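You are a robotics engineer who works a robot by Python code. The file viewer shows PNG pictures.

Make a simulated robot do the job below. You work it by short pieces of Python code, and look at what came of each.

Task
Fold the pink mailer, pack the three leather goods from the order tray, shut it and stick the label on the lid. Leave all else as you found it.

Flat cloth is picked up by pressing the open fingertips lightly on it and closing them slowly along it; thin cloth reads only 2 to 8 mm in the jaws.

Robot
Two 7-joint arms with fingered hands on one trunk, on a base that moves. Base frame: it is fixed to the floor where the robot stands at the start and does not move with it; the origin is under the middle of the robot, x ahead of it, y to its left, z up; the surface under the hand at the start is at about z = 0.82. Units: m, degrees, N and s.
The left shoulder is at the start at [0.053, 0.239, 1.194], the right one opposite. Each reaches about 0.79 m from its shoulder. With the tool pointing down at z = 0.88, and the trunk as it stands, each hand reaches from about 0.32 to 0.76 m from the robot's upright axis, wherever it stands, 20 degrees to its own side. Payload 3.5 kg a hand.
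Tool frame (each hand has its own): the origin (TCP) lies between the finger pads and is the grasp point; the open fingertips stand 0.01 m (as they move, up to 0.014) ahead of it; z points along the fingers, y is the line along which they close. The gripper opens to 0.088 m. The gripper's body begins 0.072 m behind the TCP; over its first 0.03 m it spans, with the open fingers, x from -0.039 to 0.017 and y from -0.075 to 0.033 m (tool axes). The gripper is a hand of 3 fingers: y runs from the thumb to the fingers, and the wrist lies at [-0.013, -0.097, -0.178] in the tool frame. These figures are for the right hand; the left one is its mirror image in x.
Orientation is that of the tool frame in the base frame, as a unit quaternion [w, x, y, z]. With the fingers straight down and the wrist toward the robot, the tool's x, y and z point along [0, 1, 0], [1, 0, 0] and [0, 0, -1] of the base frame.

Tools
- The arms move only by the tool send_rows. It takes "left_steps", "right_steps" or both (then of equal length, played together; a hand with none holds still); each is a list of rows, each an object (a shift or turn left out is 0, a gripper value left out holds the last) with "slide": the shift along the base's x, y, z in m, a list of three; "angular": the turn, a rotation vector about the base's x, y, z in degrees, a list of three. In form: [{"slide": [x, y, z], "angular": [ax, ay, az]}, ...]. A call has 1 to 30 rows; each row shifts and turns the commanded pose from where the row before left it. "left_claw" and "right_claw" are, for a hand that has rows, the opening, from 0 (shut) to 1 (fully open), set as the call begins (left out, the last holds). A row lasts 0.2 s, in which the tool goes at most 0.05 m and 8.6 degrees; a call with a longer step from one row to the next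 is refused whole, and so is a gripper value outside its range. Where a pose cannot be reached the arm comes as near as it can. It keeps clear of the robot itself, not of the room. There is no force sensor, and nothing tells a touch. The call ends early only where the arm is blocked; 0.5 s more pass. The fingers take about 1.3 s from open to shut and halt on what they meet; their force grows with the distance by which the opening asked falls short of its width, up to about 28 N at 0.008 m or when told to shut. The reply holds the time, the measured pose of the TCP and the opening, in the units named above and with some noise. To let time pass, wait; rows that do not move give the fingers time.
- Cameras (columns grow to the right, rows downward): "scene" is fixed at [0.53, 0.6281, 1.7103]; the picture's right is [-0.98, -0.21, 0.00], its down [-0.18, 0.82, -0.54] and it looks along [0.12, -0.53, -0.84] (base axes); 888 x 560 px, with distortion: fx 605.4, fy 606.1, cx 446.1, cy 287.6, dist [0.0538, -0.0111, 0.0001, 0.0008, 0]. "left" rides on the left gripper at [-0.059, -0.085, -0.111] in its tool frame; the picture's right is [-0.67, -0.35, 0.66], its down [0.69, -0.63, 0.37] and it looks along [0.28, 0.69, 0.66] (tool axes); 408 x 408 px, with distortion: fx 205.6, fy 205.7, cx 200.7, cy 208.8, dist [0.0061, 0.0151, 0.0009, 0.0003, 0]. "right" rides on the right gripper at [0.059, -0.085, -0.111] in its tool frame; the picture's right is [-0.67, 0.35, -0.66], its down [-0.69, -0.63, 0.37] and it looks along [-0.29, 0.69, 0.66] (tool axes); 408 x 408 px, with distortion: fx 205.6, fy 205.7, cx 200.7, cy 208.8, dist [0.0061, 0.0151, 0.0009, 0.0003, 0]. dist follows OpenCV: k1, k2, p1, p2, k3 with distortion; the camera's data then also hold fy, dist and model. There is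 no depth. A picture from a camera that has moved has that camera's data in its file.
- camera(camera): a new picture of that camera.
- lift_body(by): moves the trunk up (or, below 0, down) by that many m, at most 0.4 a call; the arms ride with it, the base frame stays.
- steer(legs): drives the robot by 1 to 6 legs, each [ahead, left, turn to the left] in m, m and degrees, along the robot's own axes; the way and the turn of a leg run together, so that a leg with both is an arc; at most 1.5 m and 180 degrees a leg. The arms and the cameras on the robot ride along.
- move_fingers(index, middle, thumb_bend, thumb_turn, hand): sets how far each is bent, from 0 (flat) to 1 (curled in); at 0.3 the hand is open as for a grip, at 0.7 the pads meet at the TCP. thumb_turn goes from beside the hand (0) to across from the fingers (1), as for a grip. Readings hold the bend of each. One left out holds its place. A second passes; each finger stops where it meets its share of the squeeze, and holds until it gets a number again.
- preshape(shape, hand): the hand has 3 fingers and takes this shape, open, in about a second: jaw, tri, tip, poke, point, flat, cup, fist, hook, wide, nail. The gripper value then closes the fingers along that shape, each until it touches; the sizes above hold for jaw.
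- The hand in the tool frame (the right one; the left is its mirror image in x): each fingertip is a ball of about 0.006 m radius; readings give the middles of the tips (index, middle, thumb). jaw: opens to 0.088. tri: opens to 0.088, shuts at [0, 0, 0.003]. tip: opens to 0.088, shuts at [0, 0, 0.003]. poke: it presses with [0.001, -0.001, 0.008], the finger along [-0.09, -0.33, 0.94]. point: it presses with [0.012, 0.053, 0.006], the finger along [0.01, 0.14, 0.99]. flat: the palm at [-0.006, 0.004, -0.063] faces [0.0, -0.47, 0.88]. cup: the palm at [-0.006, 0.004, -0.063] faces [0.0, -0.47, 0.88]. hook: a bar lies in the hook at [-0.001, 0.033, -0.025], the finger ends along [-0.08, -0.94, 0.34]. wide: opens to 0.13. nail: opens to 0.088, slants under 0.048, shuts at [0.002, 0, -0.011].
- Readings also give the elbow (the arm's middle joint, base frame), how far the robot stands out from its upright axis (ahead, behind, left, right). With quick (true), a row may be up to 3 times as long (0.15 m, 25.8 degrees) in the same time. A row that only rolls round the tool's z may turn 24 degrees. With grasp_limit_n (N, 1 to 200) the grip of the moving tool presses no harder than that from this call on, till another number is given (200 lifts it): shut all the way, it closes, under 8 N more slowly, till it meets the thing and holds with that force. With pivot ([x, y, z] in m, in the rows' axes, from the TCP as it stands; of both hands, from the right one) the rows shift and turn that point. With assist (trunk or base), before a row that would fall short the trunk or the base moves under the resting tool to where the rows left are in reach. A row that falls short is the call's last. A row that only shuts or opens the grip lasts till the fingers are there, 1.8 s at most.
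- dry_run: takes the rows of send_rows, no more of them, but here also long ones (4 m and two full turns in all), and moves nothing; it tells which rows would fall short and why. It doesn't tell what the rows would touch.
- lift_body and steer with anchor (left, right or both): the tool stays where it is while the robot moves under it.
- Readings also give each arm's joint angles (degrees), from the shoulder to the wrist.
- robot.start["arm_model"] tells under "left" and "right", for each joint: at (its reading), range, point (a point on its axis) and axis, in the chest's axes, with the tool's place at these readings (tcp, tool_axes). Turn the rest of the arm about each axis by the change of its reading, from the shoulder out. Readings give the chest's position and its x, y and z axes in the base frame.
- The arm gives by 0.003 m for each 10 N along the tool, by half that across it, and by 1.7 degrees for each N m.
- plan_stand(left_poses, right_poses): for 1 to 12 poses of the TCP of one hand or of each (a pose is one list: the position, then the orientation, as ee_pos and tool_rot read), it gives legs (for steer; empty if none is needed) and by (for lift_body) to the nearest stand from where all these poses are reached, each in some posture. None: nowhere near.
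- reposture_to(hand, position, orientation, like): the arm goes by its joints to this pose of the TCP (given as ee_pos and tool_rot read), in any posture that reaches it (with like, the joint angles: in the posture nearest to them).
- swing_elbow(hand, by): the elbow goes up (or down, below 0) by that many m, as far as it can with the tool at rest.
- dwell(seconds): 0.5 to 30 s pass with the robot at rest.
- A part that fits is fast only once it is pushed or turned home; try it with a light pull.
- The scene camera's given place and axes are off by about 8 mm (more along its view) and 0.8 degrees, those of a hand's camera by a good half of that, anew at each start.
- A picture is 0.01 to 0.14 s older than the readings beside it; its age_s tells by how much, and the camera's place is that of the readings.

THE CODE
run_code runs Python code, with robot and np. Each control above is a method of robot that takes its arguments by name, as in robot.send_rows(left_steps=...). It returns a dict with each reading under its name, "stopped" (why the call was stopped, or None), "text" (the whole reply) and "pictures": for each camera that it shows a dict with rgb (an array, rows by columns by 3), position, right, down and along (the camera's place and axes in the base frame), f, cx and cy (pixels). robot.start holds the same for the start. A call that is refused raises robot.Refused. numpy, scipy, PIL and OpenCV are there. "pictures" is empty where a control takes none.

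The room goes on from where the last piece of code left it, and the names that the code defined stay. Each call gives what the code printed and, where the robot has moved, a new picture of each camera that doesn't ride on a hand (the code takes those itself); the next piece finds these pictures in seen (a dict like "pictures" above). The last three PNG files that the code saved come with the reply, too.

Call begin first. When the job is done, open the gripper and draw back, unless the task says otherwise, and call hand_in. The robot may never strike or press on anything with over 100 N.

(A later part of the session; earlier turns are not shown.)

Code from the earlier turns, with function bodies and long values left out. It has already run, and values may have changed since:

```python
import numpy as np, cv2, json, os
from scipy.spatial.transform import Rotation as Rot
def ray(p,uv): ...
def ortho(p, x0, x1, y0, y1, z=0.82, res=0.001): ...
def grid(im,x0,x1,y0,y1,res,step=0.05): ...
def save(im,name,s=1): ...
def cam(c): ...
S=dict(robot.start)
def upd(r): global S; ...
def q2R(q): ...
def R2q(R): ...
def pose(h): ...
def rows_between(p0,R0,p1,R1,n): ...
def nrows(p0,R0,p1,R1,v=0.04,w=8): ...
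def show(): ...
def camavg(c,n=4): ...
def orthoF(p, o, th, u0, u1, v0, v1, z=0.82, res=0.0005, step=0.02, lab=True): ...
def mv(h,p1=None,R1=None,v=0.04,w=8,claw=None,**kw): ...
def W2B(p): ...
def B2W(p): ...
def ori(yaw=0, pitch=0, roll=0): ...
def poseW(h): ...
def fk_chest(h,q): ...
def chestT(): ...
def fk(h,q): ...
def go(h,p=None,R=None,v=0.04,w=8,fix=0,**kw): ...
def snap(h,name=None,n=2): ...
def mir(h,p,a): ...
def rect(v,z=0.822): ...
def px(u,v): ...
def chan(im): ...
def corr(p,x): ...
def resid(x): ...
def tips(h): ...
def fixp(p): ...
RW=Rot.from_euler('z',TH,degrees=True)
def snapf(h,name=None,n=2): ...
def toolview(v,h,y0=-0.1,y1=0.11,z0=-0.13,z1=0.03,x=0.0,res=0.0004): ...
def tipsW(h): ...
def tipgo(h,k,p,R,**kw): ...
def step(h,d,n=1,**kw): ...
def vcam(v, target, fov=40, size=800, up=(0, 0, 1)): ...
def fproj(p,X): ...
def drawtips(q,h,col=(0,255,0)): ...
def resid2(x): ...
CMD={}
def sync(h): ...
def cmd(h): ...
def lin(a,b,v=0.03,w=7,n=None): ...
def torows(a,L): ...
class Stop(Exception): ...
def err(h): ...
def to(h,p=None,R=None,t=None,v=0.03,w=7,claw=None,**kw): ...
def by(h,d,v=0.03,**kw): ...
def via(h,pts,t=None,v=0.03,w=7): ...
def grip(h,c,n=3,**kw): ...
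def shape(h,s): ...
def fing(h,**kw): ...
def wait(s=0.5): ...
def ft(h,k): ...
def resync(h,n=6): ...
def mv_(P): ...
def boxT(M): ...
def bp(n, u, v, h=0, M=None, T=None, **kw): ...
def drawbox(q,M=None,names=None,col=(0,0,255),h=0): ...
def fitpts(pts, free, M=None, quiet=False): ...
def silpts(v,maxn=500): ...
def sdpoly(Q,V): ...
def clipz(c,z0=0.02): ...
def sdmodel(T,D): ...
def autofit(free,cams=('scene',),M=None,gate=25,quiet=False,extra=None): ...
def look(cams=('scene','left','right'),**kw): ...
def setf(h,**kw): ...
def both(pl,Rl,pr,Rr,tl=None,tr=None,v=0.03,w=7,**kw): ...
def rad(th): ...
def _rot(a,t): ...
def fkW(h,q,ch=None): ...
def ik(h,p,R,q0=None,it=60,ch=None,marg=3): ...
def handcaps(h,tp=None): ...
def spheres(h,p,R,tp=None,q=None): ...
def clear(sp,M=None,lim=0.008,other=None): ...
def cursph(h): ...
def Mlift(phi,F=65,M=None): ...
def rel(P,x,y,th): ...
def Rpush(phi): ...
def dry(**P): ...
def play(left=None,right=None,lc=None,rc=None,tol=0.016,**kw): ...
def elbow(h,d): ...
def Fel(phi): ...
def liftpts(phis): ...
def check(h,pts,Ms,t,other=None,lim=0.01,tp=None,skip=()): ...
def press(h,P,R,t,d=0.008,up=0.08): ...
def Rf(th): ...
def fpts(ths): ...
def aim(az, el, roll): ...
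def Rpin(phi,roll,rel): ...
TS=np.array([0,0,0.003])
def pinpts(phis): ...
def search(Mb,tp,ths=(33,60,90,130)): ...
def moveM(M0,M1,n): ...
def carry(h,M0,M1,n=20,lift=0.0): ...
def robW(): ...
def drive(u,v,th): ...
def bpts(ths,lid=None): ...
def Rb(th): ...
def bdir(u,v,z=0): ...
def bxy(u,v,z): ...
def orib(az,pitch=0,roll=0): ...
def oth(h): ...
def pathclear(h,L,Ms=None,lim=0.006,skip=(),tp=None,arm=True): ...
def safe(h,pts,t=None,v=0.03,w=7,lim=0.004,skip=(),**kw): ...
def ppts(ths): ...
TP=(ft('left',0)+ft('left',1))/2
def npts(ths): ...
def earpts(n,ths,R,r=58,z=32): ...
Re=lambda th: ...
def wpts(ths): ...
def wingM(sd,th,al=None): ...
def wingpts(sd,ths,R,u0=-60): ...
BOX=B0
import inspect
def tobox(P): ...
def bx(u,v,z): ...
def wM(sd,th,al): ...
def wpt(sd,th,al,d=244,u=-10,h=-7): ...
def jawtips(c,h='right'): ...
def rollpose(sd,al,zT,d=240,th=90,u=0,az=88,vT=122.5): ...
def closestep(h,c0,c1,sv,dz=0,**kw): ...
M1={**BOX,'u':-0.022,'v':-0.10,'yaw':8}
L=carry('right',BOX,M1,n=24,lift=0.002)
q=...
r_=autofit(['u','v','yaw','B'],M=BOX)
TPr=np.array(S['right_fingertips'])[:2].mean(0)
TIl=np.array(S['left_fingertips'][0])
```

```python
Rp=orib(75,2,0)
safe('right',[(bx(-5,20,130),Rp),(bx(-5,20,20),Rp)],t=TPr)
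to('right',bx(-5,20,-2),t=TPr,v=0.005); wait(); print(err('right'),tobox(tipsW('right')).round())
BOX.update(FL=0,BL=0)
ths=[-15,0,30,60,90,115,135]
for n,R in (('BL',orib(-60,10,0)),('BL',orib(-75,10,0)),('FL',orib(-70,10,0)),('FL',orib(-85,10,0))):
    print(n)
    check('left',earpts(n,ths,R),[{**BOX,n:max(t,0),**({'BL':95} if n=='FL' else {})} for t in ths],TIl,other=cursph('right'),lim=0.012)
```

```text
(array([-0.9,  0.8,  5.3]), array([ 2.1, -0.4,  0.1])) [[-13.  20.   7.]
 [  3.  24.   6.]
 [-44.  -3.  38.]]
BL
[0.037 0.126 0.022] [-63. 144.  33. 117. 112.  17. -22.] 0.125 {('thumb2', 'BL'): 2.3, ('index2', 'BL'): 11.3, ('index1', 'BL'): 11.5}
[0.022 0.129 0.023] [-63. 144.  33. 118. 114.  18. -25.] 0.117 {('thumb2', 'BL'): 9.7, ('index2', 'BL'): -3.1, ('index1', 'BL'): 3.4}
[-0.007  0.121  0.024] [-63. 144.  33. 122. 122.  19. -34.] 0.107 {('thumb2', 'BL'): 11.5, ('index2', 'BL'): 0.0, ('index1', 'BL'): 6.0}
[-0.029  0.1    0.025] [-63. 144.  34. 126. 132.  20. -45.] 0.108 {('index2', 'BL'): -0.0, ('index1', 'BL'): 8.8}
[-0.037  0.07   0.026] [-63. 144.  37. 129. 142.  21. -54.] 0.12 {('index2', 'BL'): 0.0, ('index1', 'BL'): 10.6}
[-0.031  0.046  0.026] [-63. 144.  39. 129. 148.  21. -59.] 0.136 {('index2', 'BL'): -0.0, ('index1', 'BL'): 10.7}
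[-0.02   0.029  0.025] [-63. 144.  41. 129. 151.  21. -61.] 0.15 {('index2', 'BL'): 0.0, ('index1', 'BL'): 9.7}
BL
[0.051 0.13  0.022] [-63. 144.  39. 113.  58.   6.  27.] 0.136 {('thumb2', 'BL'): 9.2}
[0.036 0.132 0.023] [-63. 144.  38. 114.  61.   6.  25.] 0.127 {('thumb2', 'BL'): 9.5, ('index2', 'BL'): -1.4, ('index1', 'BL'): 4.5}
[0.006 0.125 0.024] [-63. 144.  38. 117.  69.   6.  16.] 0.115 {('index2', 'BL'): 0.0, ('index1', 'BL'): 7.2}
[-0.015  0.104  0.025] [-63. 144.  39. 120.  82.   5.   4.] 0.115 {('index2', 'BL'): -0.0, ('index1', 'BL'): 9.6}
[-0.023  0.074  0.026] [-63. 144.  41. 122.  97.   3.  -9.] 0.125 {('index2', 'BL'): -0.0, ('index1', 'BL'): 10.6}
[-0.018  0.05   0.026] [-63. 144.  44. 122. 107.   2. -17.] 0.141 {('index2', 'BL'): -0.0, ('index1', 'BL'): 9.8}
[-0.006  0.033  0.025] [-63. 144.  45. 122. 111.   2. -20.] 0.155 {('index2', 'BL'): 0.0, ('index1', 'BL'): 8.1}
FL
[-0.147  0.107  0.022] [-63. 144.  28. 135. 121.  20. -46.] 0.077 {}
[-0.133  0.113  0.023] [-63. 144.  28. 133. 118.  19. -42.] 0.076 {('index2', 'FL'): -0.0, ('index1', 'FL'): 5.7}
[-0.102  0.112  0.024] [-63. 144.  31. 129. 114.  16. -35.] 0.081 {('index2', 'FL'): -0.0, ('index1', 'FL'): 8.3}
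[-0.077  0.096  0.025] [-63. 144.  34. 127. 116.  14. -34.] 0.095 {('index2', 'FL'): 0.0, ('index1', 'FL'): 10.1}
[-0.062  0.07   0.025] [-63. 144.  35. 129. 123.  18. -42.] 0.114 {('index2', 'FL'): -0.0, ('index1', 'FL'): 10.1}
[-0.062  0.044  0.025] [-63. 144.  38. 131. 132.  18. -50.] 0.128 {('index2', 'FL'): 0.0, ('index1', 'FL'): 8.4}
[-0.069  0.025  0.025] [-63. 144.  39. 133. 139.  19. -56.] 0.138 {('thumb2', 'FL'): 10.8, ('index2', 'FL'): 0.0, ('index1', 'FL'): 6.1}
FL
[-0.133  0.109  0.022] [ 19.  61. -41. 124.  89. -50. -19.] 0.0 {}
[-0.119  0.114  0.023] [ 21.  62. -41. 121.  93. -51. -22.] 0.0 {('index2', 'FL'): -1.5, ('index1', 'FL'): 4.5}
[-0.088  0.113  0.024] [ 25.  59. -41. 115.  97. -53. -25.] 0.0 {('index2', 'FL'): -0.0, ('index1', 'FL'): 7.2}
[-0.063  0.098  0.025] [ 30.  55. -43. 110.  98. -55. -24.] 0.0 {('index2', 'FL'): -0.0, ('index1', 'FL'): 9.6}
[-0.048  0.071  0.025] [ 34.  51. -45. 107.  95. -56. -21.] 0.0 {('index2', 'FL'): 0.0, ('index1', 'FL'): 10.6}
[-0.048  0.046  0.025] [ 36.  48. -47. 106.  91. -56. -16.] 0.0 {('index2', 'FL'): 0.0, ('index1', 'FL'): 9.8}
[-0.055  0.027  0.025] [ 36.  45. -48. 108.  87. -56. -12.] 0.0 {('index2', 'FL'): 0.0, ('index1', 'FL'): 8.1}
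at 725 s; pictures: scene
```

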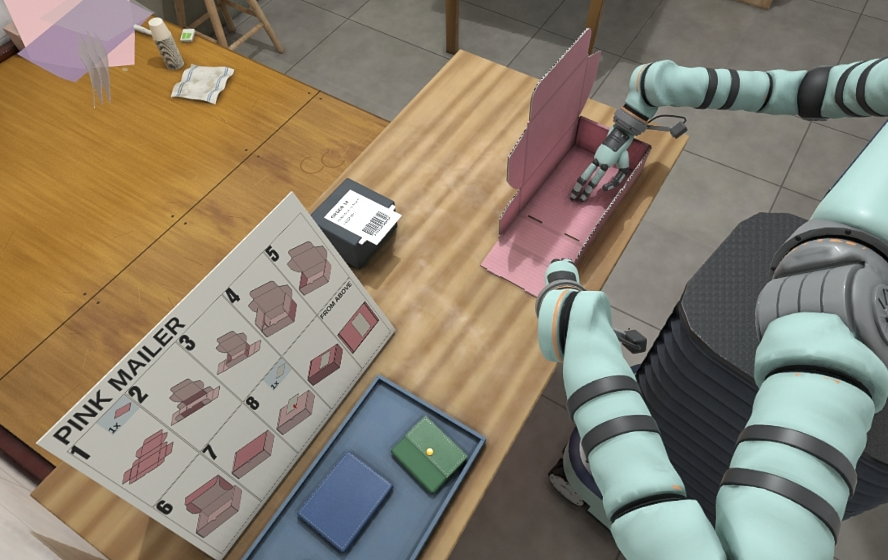

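```python
print(S['left_joint angles'],B2W(S['left_elbow']))
Q0=np.array([30,45,-35,100,100,-70,-30.])
def check(h,pts,Ms,t,other=None,lim=0.01,tp=None,skip=(),q=Q0):
    for (p,R),M in zip(pts,Ms):
        p=np.array(p)-R.apply(t); q,e=ik(h,p,R,q)
        print(p.round(3),q.round(),round(e,3),{k:v for k,v in clear(spheres(h,p,R,tp,q),M,lim,other).items() if k not in skip and k[0] not in skip})
for n,R in (('BL',orib(-75,10,0)),('FL',orib(-85,10,0))):
    print(n)
    check('left',earpts(n,ths,R),[{**BOX,n:max(t,0),**({'BL':95} if n=='FL' else {})} for t in ths],TIl,other=cursph('right'),lim=0.012)
R=orib(-75,10,0)
P0=earpts('BL',[-15],R)[0][0]
L=via('left',[(P0+bdir(0,0.03,0.13),R),(P0+bdir(0,0.03,0.0),R),(P0,R)],t=TIl)
print(dry(left=L))
```

```text
[-46.4, 82.2, 40.7, 143.7, 109.1, -44.8, -6.8] [-0.4874  0.5103  0.3788]
BL
[0.051 0.13  0.022] [ 34.  43. -30.  86. 101. -66. -28.] 0.0 {('thumb2', 'BL'): 9.2}
[0.036 0.132 0.023] [ 32.  45. -30.  91. 100. -65. -27.] 0.0 {('thumb2', 'BL'): 9.5, ('index2', 'BL'): -1.4, ('index1', 'BL'): 4.5}
[0.006 0.125 0.024] [ 28.  47. -31.  98.  96. -63. -22.] 0.0 {('index2', 'BL'): 0.0, ('index1', 'BL'): 7.2}
[-0.015  0.104  0.025] [ 27.  47. -32. 104.  91. -62. -16.] 0.0 {('index2', 'BL'): -0.0, ('index1', 'BL'): 9.6}
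[-0.023  0.074  0.026] [ 28.  44. -35. 106.  85. -62. -10.] 0.0 {('index2', 'BL'): -0.0, ('index1', 'BL'): 10.6}
[-0.018  0.05   0.026] [ 31.  40. -36. 104.  82. -63.  -7.] 0.0 {('index2', 'BL'): -0.0, ('index1', 'BL'): 9.8}
[-0.006  0.033  0.025] [ 33.  37. -38. 101.  81. -63.  -7.] 0.0 {('index2', 'BL'): 0.0, ('index1', 'BL'): 8.1}
FL
[-0.133  0.109  0.022] [ 12.  54. -31. 123.  90. -62. -19.] 0.0 {}
[-0.119  0.114  0.023] [ 14.  54. -31. 120.  93. -62. -21.] 0.0 {('index2', 'FL'): -1.5, ('index1', 'FL'): 4.5}
[-0.088  0.113  0.024] [ 19.  52. -31. 115.  97. -64. -23.] 0.0 {('index2', 'FL'): -0.0, ('index1', 'FL'): 7.2}
[-0.063  0.098  0.025] [ 24.  49. -33. 110.  97. -65. -23.] 0.0 {('index2', 'FL'): -0.0, ('index1', 'FL'): 9.6}
[-0.048  0.071  0.025] [ 28.  45. -36. 107.  94. -66. -20.] 0.0 {('index2', 'FL'): 0.0, ('index1', 'FL'): 10.6}
[-0.048  0.046  0.025] [ 30.  42. -38. 106.  90. -66. -16.] 0.0 {('index2', 'FL'): 0.0, ('index1', 'FL'): 9.8}
[-0.055  0.027  0.025] [ 31.  40. -39. 107.  87. -66. -13.] 0.0 {('index2', 'FL'): 0.0, ('index1', 'FL'): 8.1}
left hand would fall short: row 6, 7, 8, 9, 10, 11, 12, 13 (row 6: joint 1, 5 at its end (1 is at the shoulder); short by 0.028 m and 2.0 degrees; another posture of the arm reaches the last pose; with assist the robot looks for a place from which the rows are in reach)
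left fingertips at the last pose, as now bent (base frame): [[0.604, -0.091, 0.852], [0.632, -0.028, 0.888], [0.605, -0.061, 0.869]]
at 725 s; pictures: scene
```

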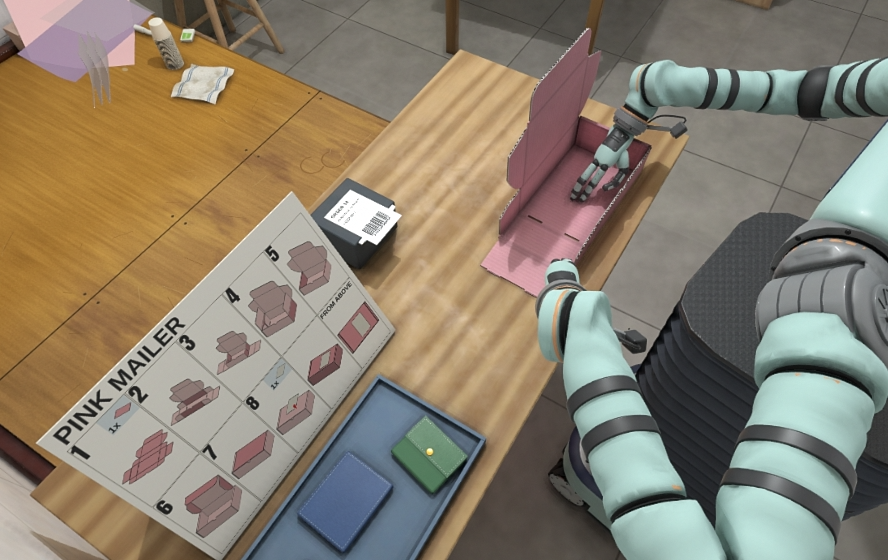

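```python
elbow('left',-0.1)
elbow('left',-0.08)
print(dry(left=L))
```

```text
left elbow [-0.4797  0.51    0.3767] [-46.4, 82.2, 40.7, 143.7, 109.0, -44.8, -6.8] (array([-1.3,  0.1,  1.6]), array([ 0.1, -0.2, -0.4]))
left elbow [-0.4797  0.51    0.3767] [-46.5, 82.2, 40.7, 143.7, 109.1, -44.9, -6.8] (array([-1.2,  0.2,  1.7]), array([ 0.1, -0.2, -0.4]))
left hand would fall short: row 6, 7, 8, 9, 10, 11, 12, 13 (row 6: joint 1, 5 at its end (1 is at the shoulder); short by 0.028 m and 2.0 degrees; another posture of the arm reaches the last pose; with assist the robot looks for a place from which the rows are in reach)
left fingertips at the last pose, as now bent (base frame): [[0.604, -0.091, 0.852], [0.632, -0.028, 0.888], [0.605, -0.061, 0.869]]
at 727 s; pictures: scene
```

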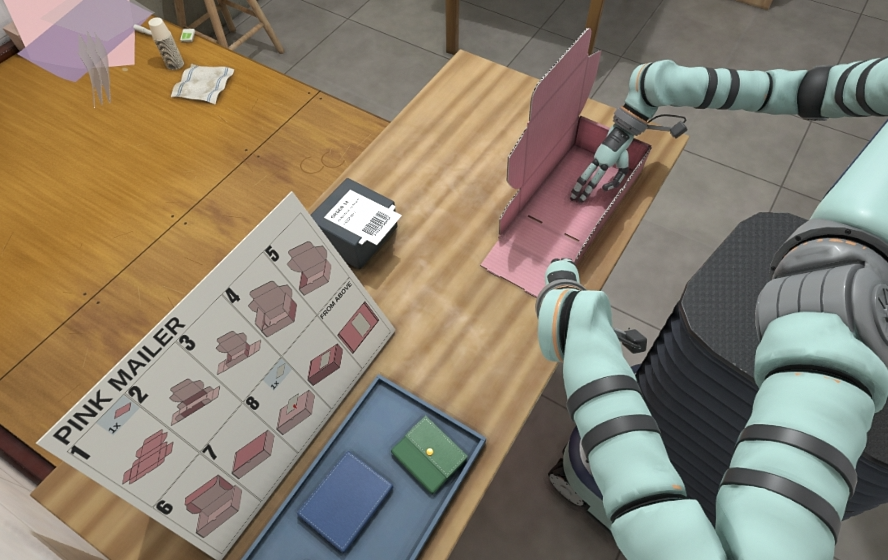

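```python
R=orib(-70,10,0); Pt=np.array([-0.03,0.15,0.18]); p=Pt-R.apply(TIl)
q1,e=ik('left',p,R,Q0); print(q1.round(),e)
qa=np.array(S['left_joint angles'])
o=fkW('left',qa); print(type(o),len(o)); print(o)
```

```text
[ 21.  73. -14. 120. 114. -66.  -8.] 2.6226032564677947e-05
<class 'tuple'> 4
(array([-0.1744,  0.2509,  0.1892]), array([[ 0.7689,  0.6292,  0.1134],
       [ 0.6394, -0.757 , -0.1349],
       [ 0.0009,  0.1762, -0.9843]]), array([[-0.4234,  0.1477,  0.37  ],
       [-0.4343,  0.2138,  0.3771],
       [-0.4578,  0.301 ,  0.3786],
       [-0.4852,  0.512 ,  0.3779],
       [-0.3966,  0.4776,  0.366 ],
       [-0.2457,  0.3564,  0.3471],
       [-0.2199,  0.3254,  0.3098]]), array([[-0.0716, -0.9535, -0.2927],
       [ 0.632 ,  0.1837, -0.7529],
       [ 0.2612, -0.9652, -0.0164],
       [-0.1411, -0.0214, -0.9898],
       [-0.7758,  0.6235,  0.0971],
       [-0.8513, -0.3216,  0.4146],
       [-0.4692,  0.5633,  0.6801]]))
at 727 s; pictures: none, as the robot has not moved
```

```python
for s in np.linspace(0,1,9):
    q=qa+(q1-qa)*s; p_,Rm,J,_=fkW('left',q); R_=Rot.from_matrix(Rm)
    print(round(s,2),'tip',(p_+R_.apply(TIl)).round(3),'wrist',J[5].round(3),'elbow',J[3].round(3),clear(spheres('left',p_,R_,None,q),BOX,0.04,cursph('right')))
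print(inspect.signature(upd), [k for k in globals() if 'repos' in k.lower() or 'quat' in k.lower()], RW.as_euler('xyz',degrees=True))
```

```text
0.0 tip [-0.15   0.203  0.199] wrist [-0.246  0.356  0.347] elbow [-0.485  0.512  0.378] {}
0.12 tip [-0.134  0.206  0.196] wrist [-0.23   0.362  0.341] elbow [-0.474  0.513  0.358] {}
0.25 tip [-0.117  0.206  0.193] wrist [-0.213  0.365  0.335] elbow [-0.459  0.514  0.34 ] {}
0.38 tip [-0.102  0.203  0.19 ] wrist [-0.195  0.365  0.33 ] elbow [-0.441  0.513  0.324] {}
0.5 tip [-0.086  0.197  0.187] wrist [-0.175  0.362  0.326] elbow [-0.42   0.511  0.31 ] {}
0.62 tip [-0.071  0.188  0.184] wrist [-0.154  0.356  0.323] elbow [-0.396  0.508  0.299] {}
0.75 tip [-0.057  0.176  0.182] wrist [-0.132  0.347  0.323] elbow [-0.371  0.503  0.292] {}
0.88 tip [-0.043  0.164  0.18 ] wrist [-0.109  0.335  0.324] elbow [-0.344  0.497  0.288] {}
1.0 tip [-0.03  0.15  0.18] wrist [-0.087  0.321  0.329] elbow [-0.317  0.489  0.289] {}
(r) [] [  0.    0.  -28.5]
at 727 s; pictures: none, as the robot has not moved
```

```python
def repose(h,p,R,q):
    x,y,z,w=(RW*R).as_quat()
    r=upd(robot.reposture_to(hand=h,position=[float(a) for a in W2B(p)],orientation=[float(w),float(x),float(y),float(z)],like=[float(a) for a in q]))
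    print(r['stopped'],S[h+'_joint angles']); sync(h); resync(h,4)
repose('left',p,R,q1)
print(poseW('left')[0],p,err('right'))
R=orib(-75,10,0)
P0=earpts('BL',[-15],R)[0][0]
safe('left',[(P0+bdir(0,0.03,0.10),R),(P0+bdir(0,0.03,0.0),R),(P0,R)],t=TIl,v=0.025)
print(S['left_joint angles'],tobox(tipsW('left')).round())
safe('left',earpts('BL',range(0,91,10),R),t=TIl,v=0.01,skip=('BL',))
BOX.update(BL=90)
look(target=bx(0,100,40),fov=45)
```

```text
None [20.6, 74.7, -13.8, 120.5, 114.5, -63.8, -9.1]
left offset [-0.4531 -1.1564  1.35  ] [0.5206 1.0033 0.6062] [0. 0. 0.]
[-0.0426  0.203   0.1715] [-0.0425  0.2023  0.1703] (array([0.4, 2.9, 6.6]), array([ 1.8, -0.4,  0.3]))
[35.0, 45.3, -32.2, 87.4, 102.0, -64.2, -28.1] [[ 99. 167.  32.]
 [102. 236.  68.]
 [ 89. 195.  49.]]
at 743 s; pictures: scene, look.png
```

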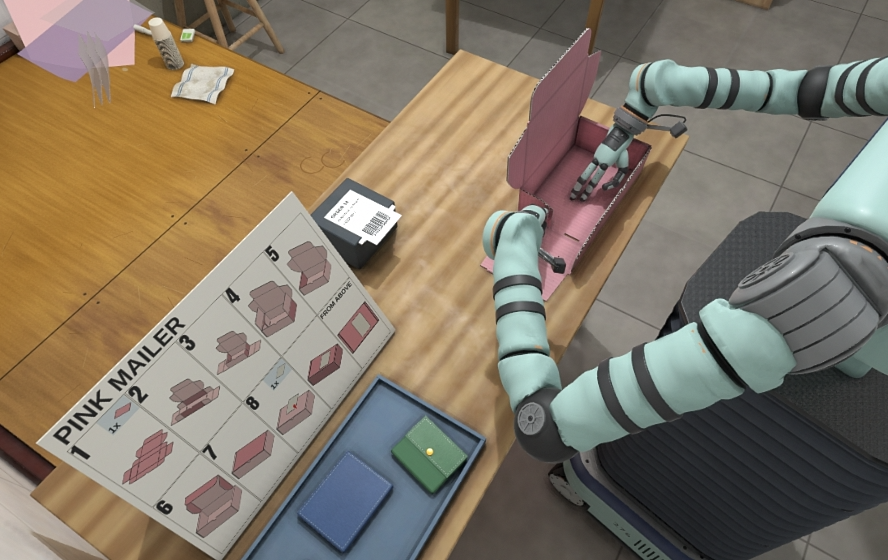

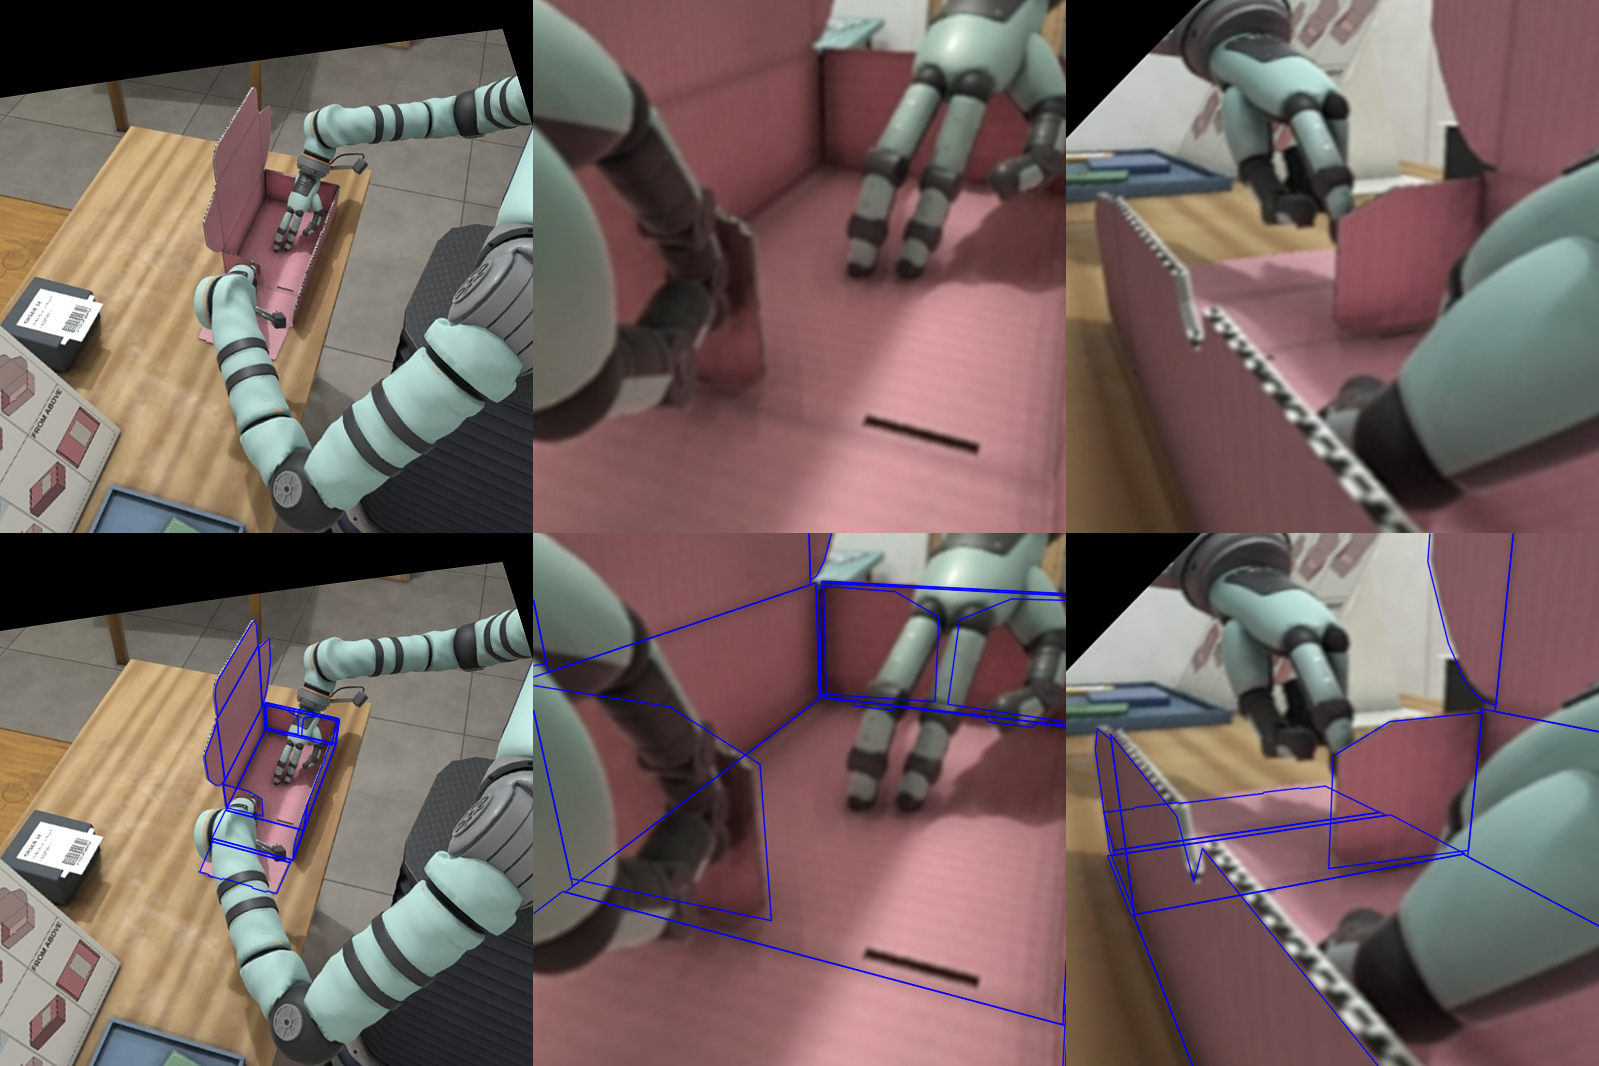

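```python
safe('left',earpts('BL',[100,110,120,127,133],R),t=TIl,v=0.008,skip=('BL',)); wait(1)
print(tobox(tipsW('left')).round(),err('left'))
safe('left',earpts('BL',[120,105,90,75],R),t=TIl,v=0.012,skip=('BL',))
BOX.update(BL=93)
R2=orib(-85,10,0)
P0=earpts('FL',[-15],R2)[0][0]
safe('left',[(bx(10,200,45),R),(bx(-40,225,60),R2),(P0+bdir(0,0.055,0.02),R2),(P0,R2)],t=TIl,v=0.025)
print(S['left_joint angles'])
look(target=bx(0,100,40),fov=45)
```

```text
[[ 28.  79.  35.]
 [ 31. 148.  71.]
 [ 18. 108.  52.]] (array([-0.3,  1.5,  0.1]), array([ 0.2,  0.1, -0. ]))
[12.3, 55.3, -32.0, 123.8, 90.3, -59.8, -19.8]
at 751 s; pictures: scene, look.png
```

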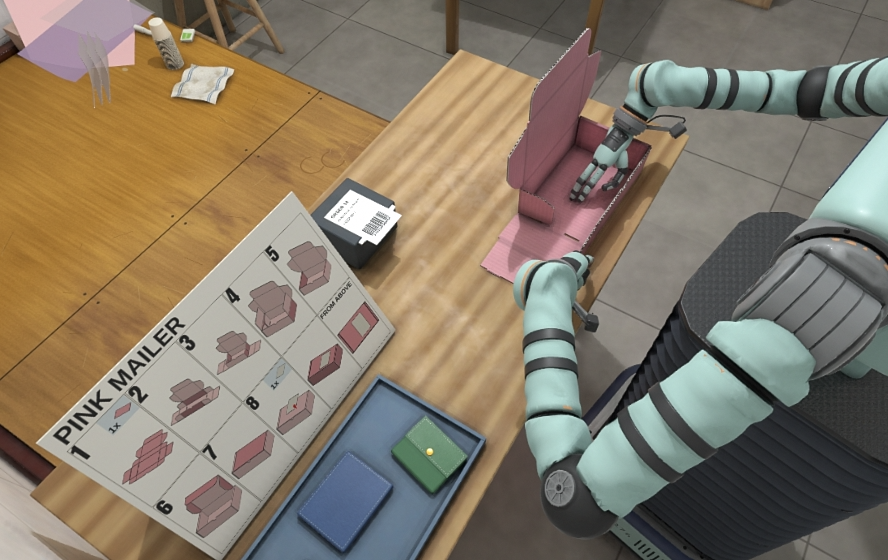

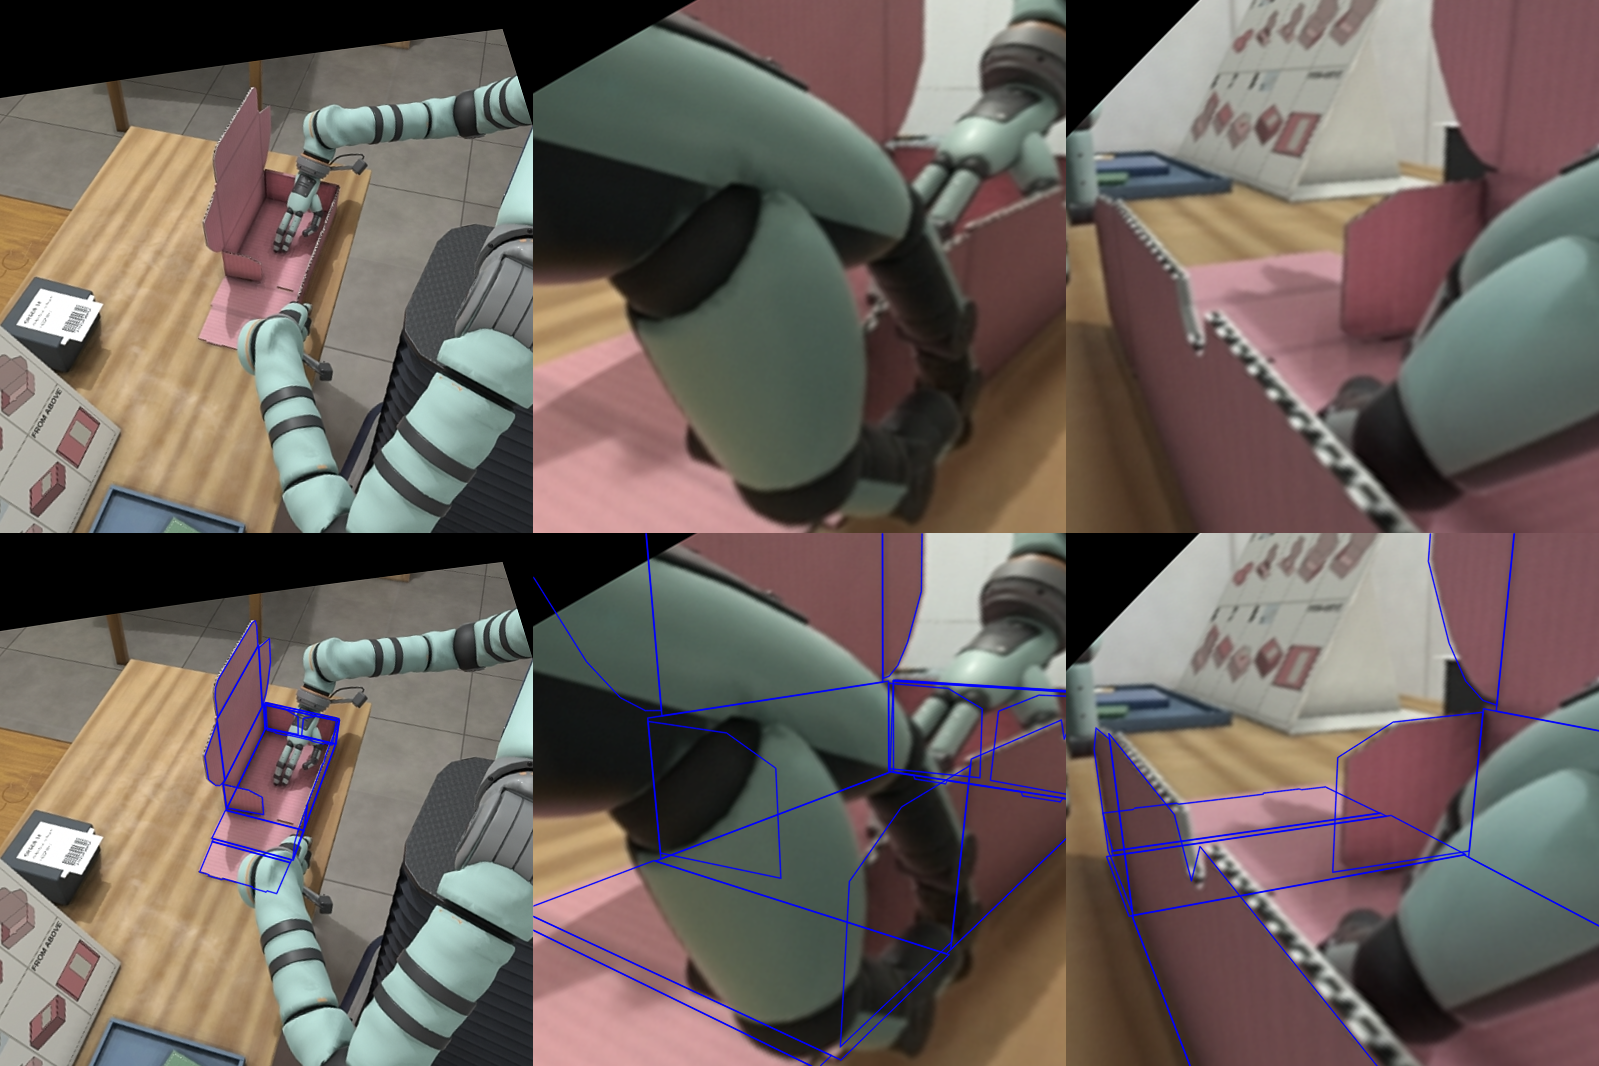

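```python
BOX.update(BL=96)
safe('left',earpts('FL',list(range(0,121,10))+[127,133],R2),t=TIl,v=0.009,skip=('FL',)); wait(1)
print(tobox(tipsW('left')).round(),err('left'))
safe('left',earpts('FL',[120,105,90,75],R2),t=TIl,v=0.012,skip=('FL',))
BOX.update(FL=93)
safe('left',[(bx(-15,190,50),R2),(bx(-10,260,90),R2)],t=TIl,v=0.025)
look(target=bx(0,100,40),fov=45)
print(autofit(['u','v','yaw','B']))
```

```text
[[-27.  79.  33.]
 [-13. 146.  70.]
 [-33. 108.  52.]] (array([-0.3,  0.7, -0.1]), array([-0.1,  0.1,  0. ]))
{'u': -0.0183, 'v': -0.0988, 'yaw': 6.2, 'B': 87.7} sig [0.3 0.4 0.1 0.1] n 369 med 0.37 in2mm 0.99
{'u': -0.0183, 'v': -0.0988, 'yaw': 6.2, 'B': 87.7}
at 762 s; pictures: scene, look.png
```

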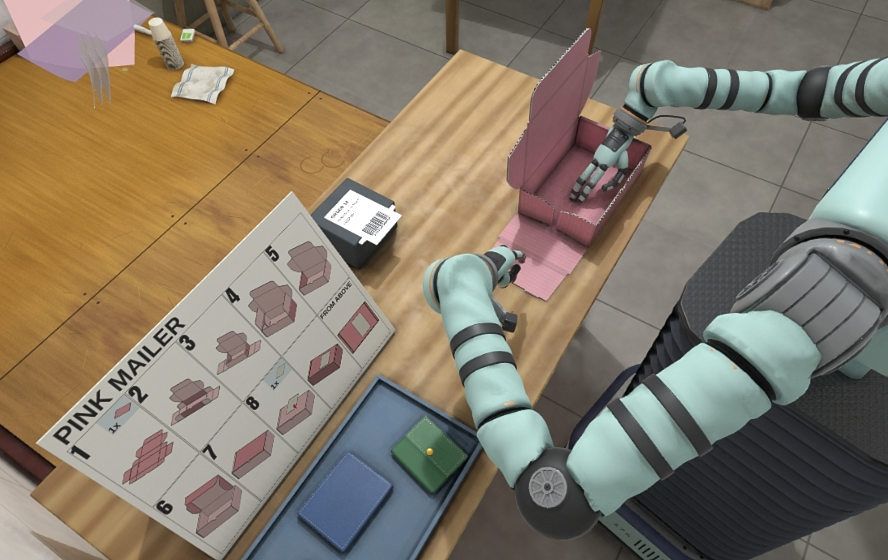

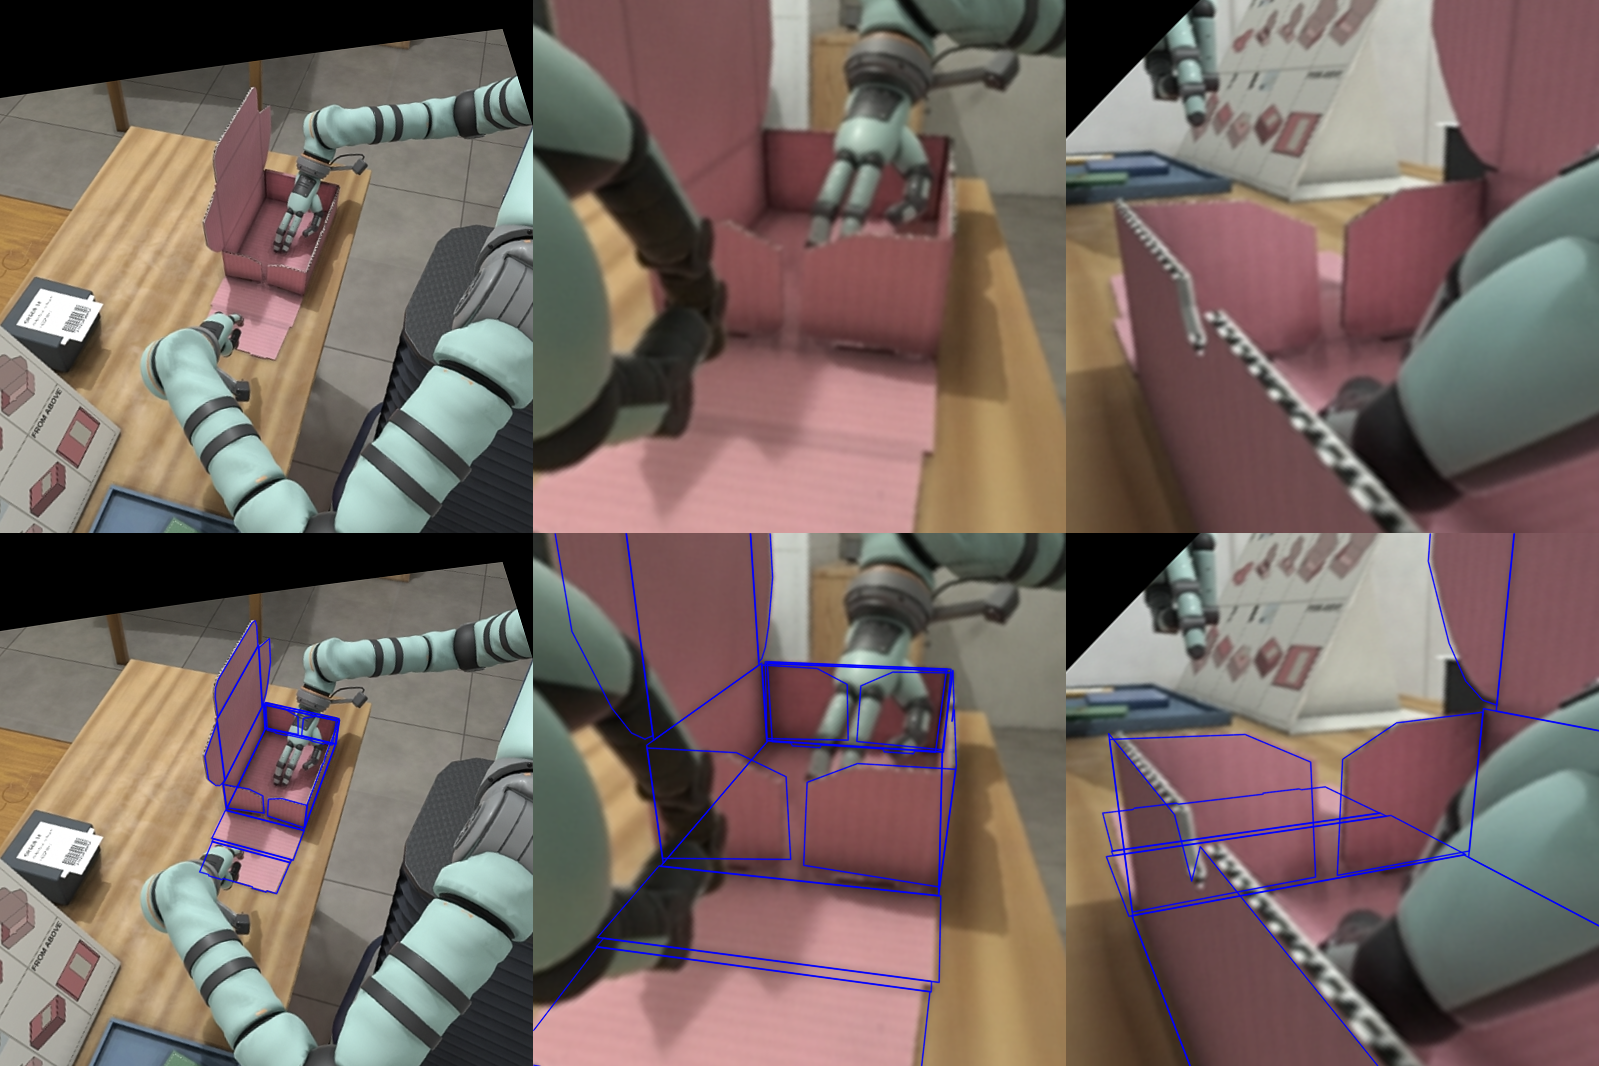

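```python
BOX.update(u=-0.0183,v=-0.0988,yaw=6.2,B=87.7,F=89,FL=93,BL=96)
by('right',[0,0,0.012],v=0.006); by('right',[0,0,0.11])
shape('right','jaw'); grip('right',0.45,n=4)
safe('right',[(bx(0,-112.3,125),orib(90,3,0)),(bx(0,-112.3,45),orib(90,3,0))],t=TS,v=0.025,lim=0.002)
shape('left','nail'); grip('left',0.545,n=5)
print(S['left_fingertips'],S['left_bend'])
print(setf('left',index=0.1,middle=0.1))
TNl=np.array(S['left_fingertips'][2]); 
Rl=orib(-88,15,0)
check('left',[(bx(-10,300,19),Rl),(bx(-10,250,19),Rl)],[BOX,BOX],TNl,lim=0.015)
print(tobox(tipsW('right')).round(),S['right_joint angles'])
```

```text
[[-0.0002, 0.0299, -0.0115], [0.0075, -0.0028, -0.0403], [-0.0002, -0.0291, -0.0105]] [0.55, 0.93, 0.38, 1.0]
([0.11, 0.1, 0.38, 1.0], [[-0.0087, 0.0724, -0.0114], [0.0099, 0.0783, -0.006], [-0.0002, -0.0291, -0.0105]])
[-0.056  0.168  0.016] [ 17.  54. -25. 102. 117. -68. -46.] 0.0 {('thumb2', 'table'): 13.0}
[-0.051  0.118  0.016] [ 22.  49. -30. 103. 109. -65. -39.] 0.0 {('thumb2', 'IL'): 11.0, ('thumb2', 'table'): 13.0}
[[  -6.  -87.   48.]
 [   9.  -86.   48.]
 [  -1. -138.   46.]] [42.8, 42.9, -34.0, 86.1, 120.0, -94.8, -37.9]
at 777 s; pictures: scene
```

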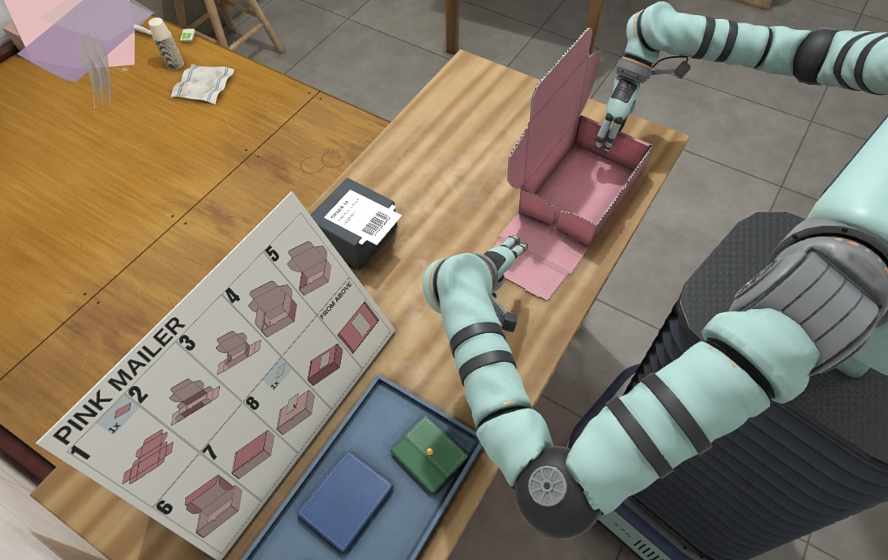

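```python
Rl=orib(-88,20,0)
safe('left',[(bx(-10,292,70),Rl),(bx(-10,288,23),Rl)],t=TNl,v=0.02)
grip('right',0.0,n=5); print(S['right_gripper_width'])
def tiltrows(h,angs,p0,R0,dz=-0.0005):
    c0=bx(0,-116.5,0); ax=bdir(1,0,0); L=[]
    for a in angs:
        Q=Rot.from_rotvec(ax*np.radians(a)); L.append((Q.apply(p0-c0)+c0+[0,0,dz],Q*R0))
    return L
pR0,RR0=cmd('right')
play(right=tiltrows('right',np.linspace(0.5,6.5,10),pR0,RR0)); wait()
print(err('right'),S['right_gripper_width'])
Mt={**BOX,'rx':6.5,'z':0.1165*np.sin(np.radians(6.5))}
print(tobox(bp('IL',0,259,0,M=Mt)))
BOX0=dict(BOX); BOX.update(Mt)
look(target=BOX0 and bxy(0,230,0.03),fov=50)
BOX.clear(); BOX.update(BOX0)
```

```text
0.0029
(array([-0.5, -0.5, -0.1]), array([-0.4,  0. , -0. ])) 0.0029
[ -0.     257.2219  43.5014]
at 784 s; pictures: scene, look.png
```

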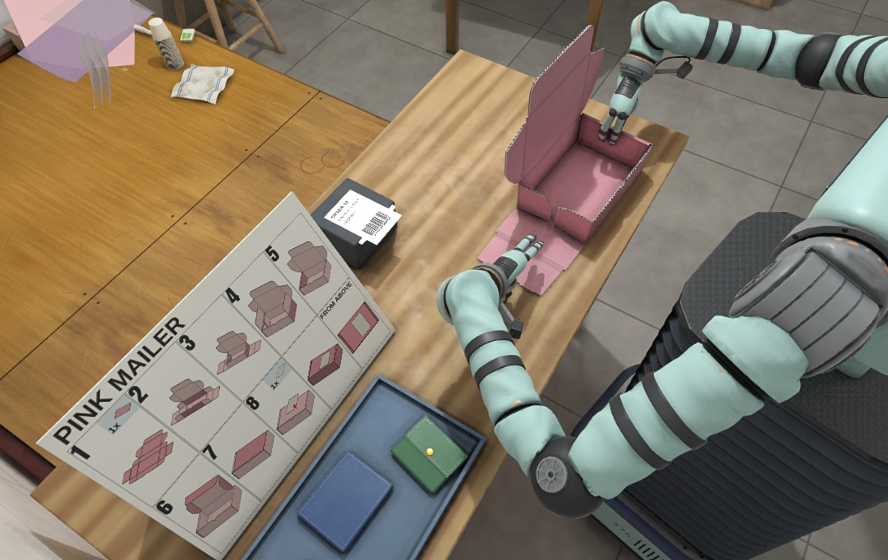

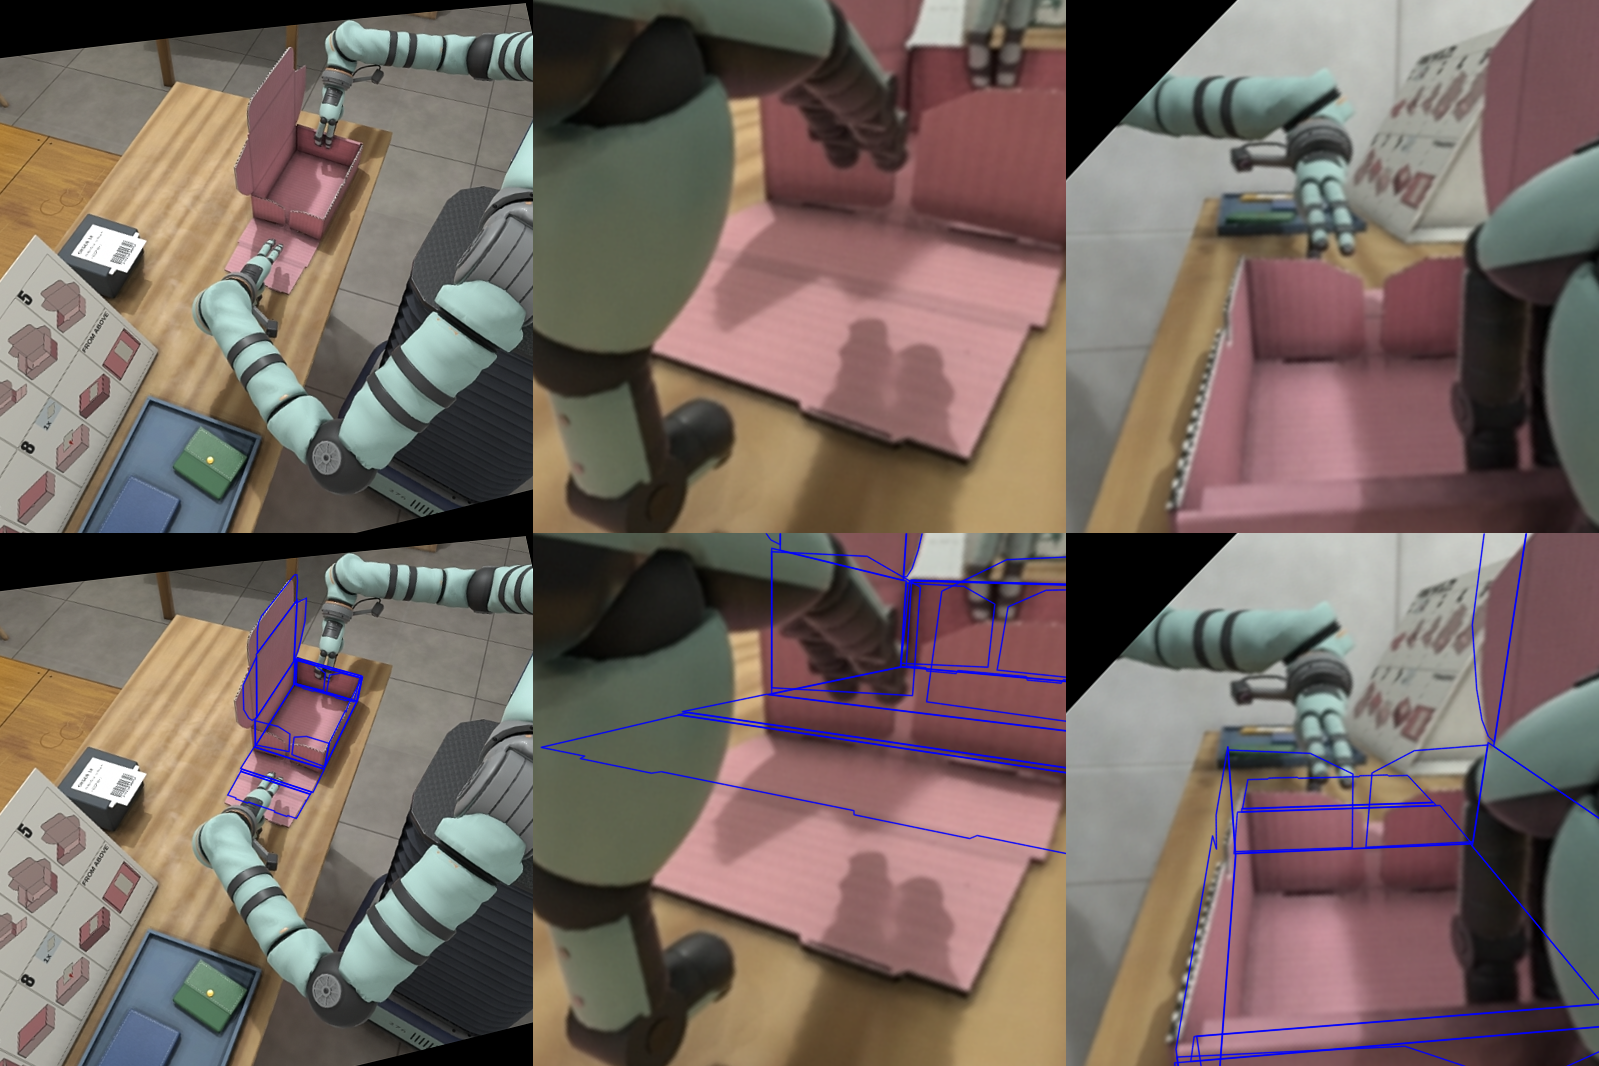

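```python
BOX.update(autofit(['u','v','yaw']))
print(tobox(tipsW('right')).round())
p,R=cmd('right'); P=p+R.apply(TS)
to('right',P,orib(90,22,0),t=TS,w=3)
to('right',P+[0,0,-0.0025],t=TS,v=0.002)
to('right',P+bdir(0,-0.004,-0.003),orib(90,27,0),t=TS,v=0.001,w=2); wait()
print(err('right'),S['right_gripper_width'],tobox(tipsW('right')).round())
look(target=bxy(0,230,0.03),fov=50)
```

```text
{'u': -0.0134, 'v': -0.1053, 'yaw': 4.2} sig [0.2 0.5 0.1] n 432 med 0.41 in2mm 0.94
[[  -6. -105.   45.]
 [  12. -103.   45.]
 [  -0. -120.   44.]]
(array([ 0.3, -0.4,  3.3]), array([-0.4,  0. , -0. ])) 0.0036 [[  -5. -109.   47.]
 [  11. -109.   48.]
 [   1. -122.   43.]]
at 788 s; pictures: scene, look.png
```

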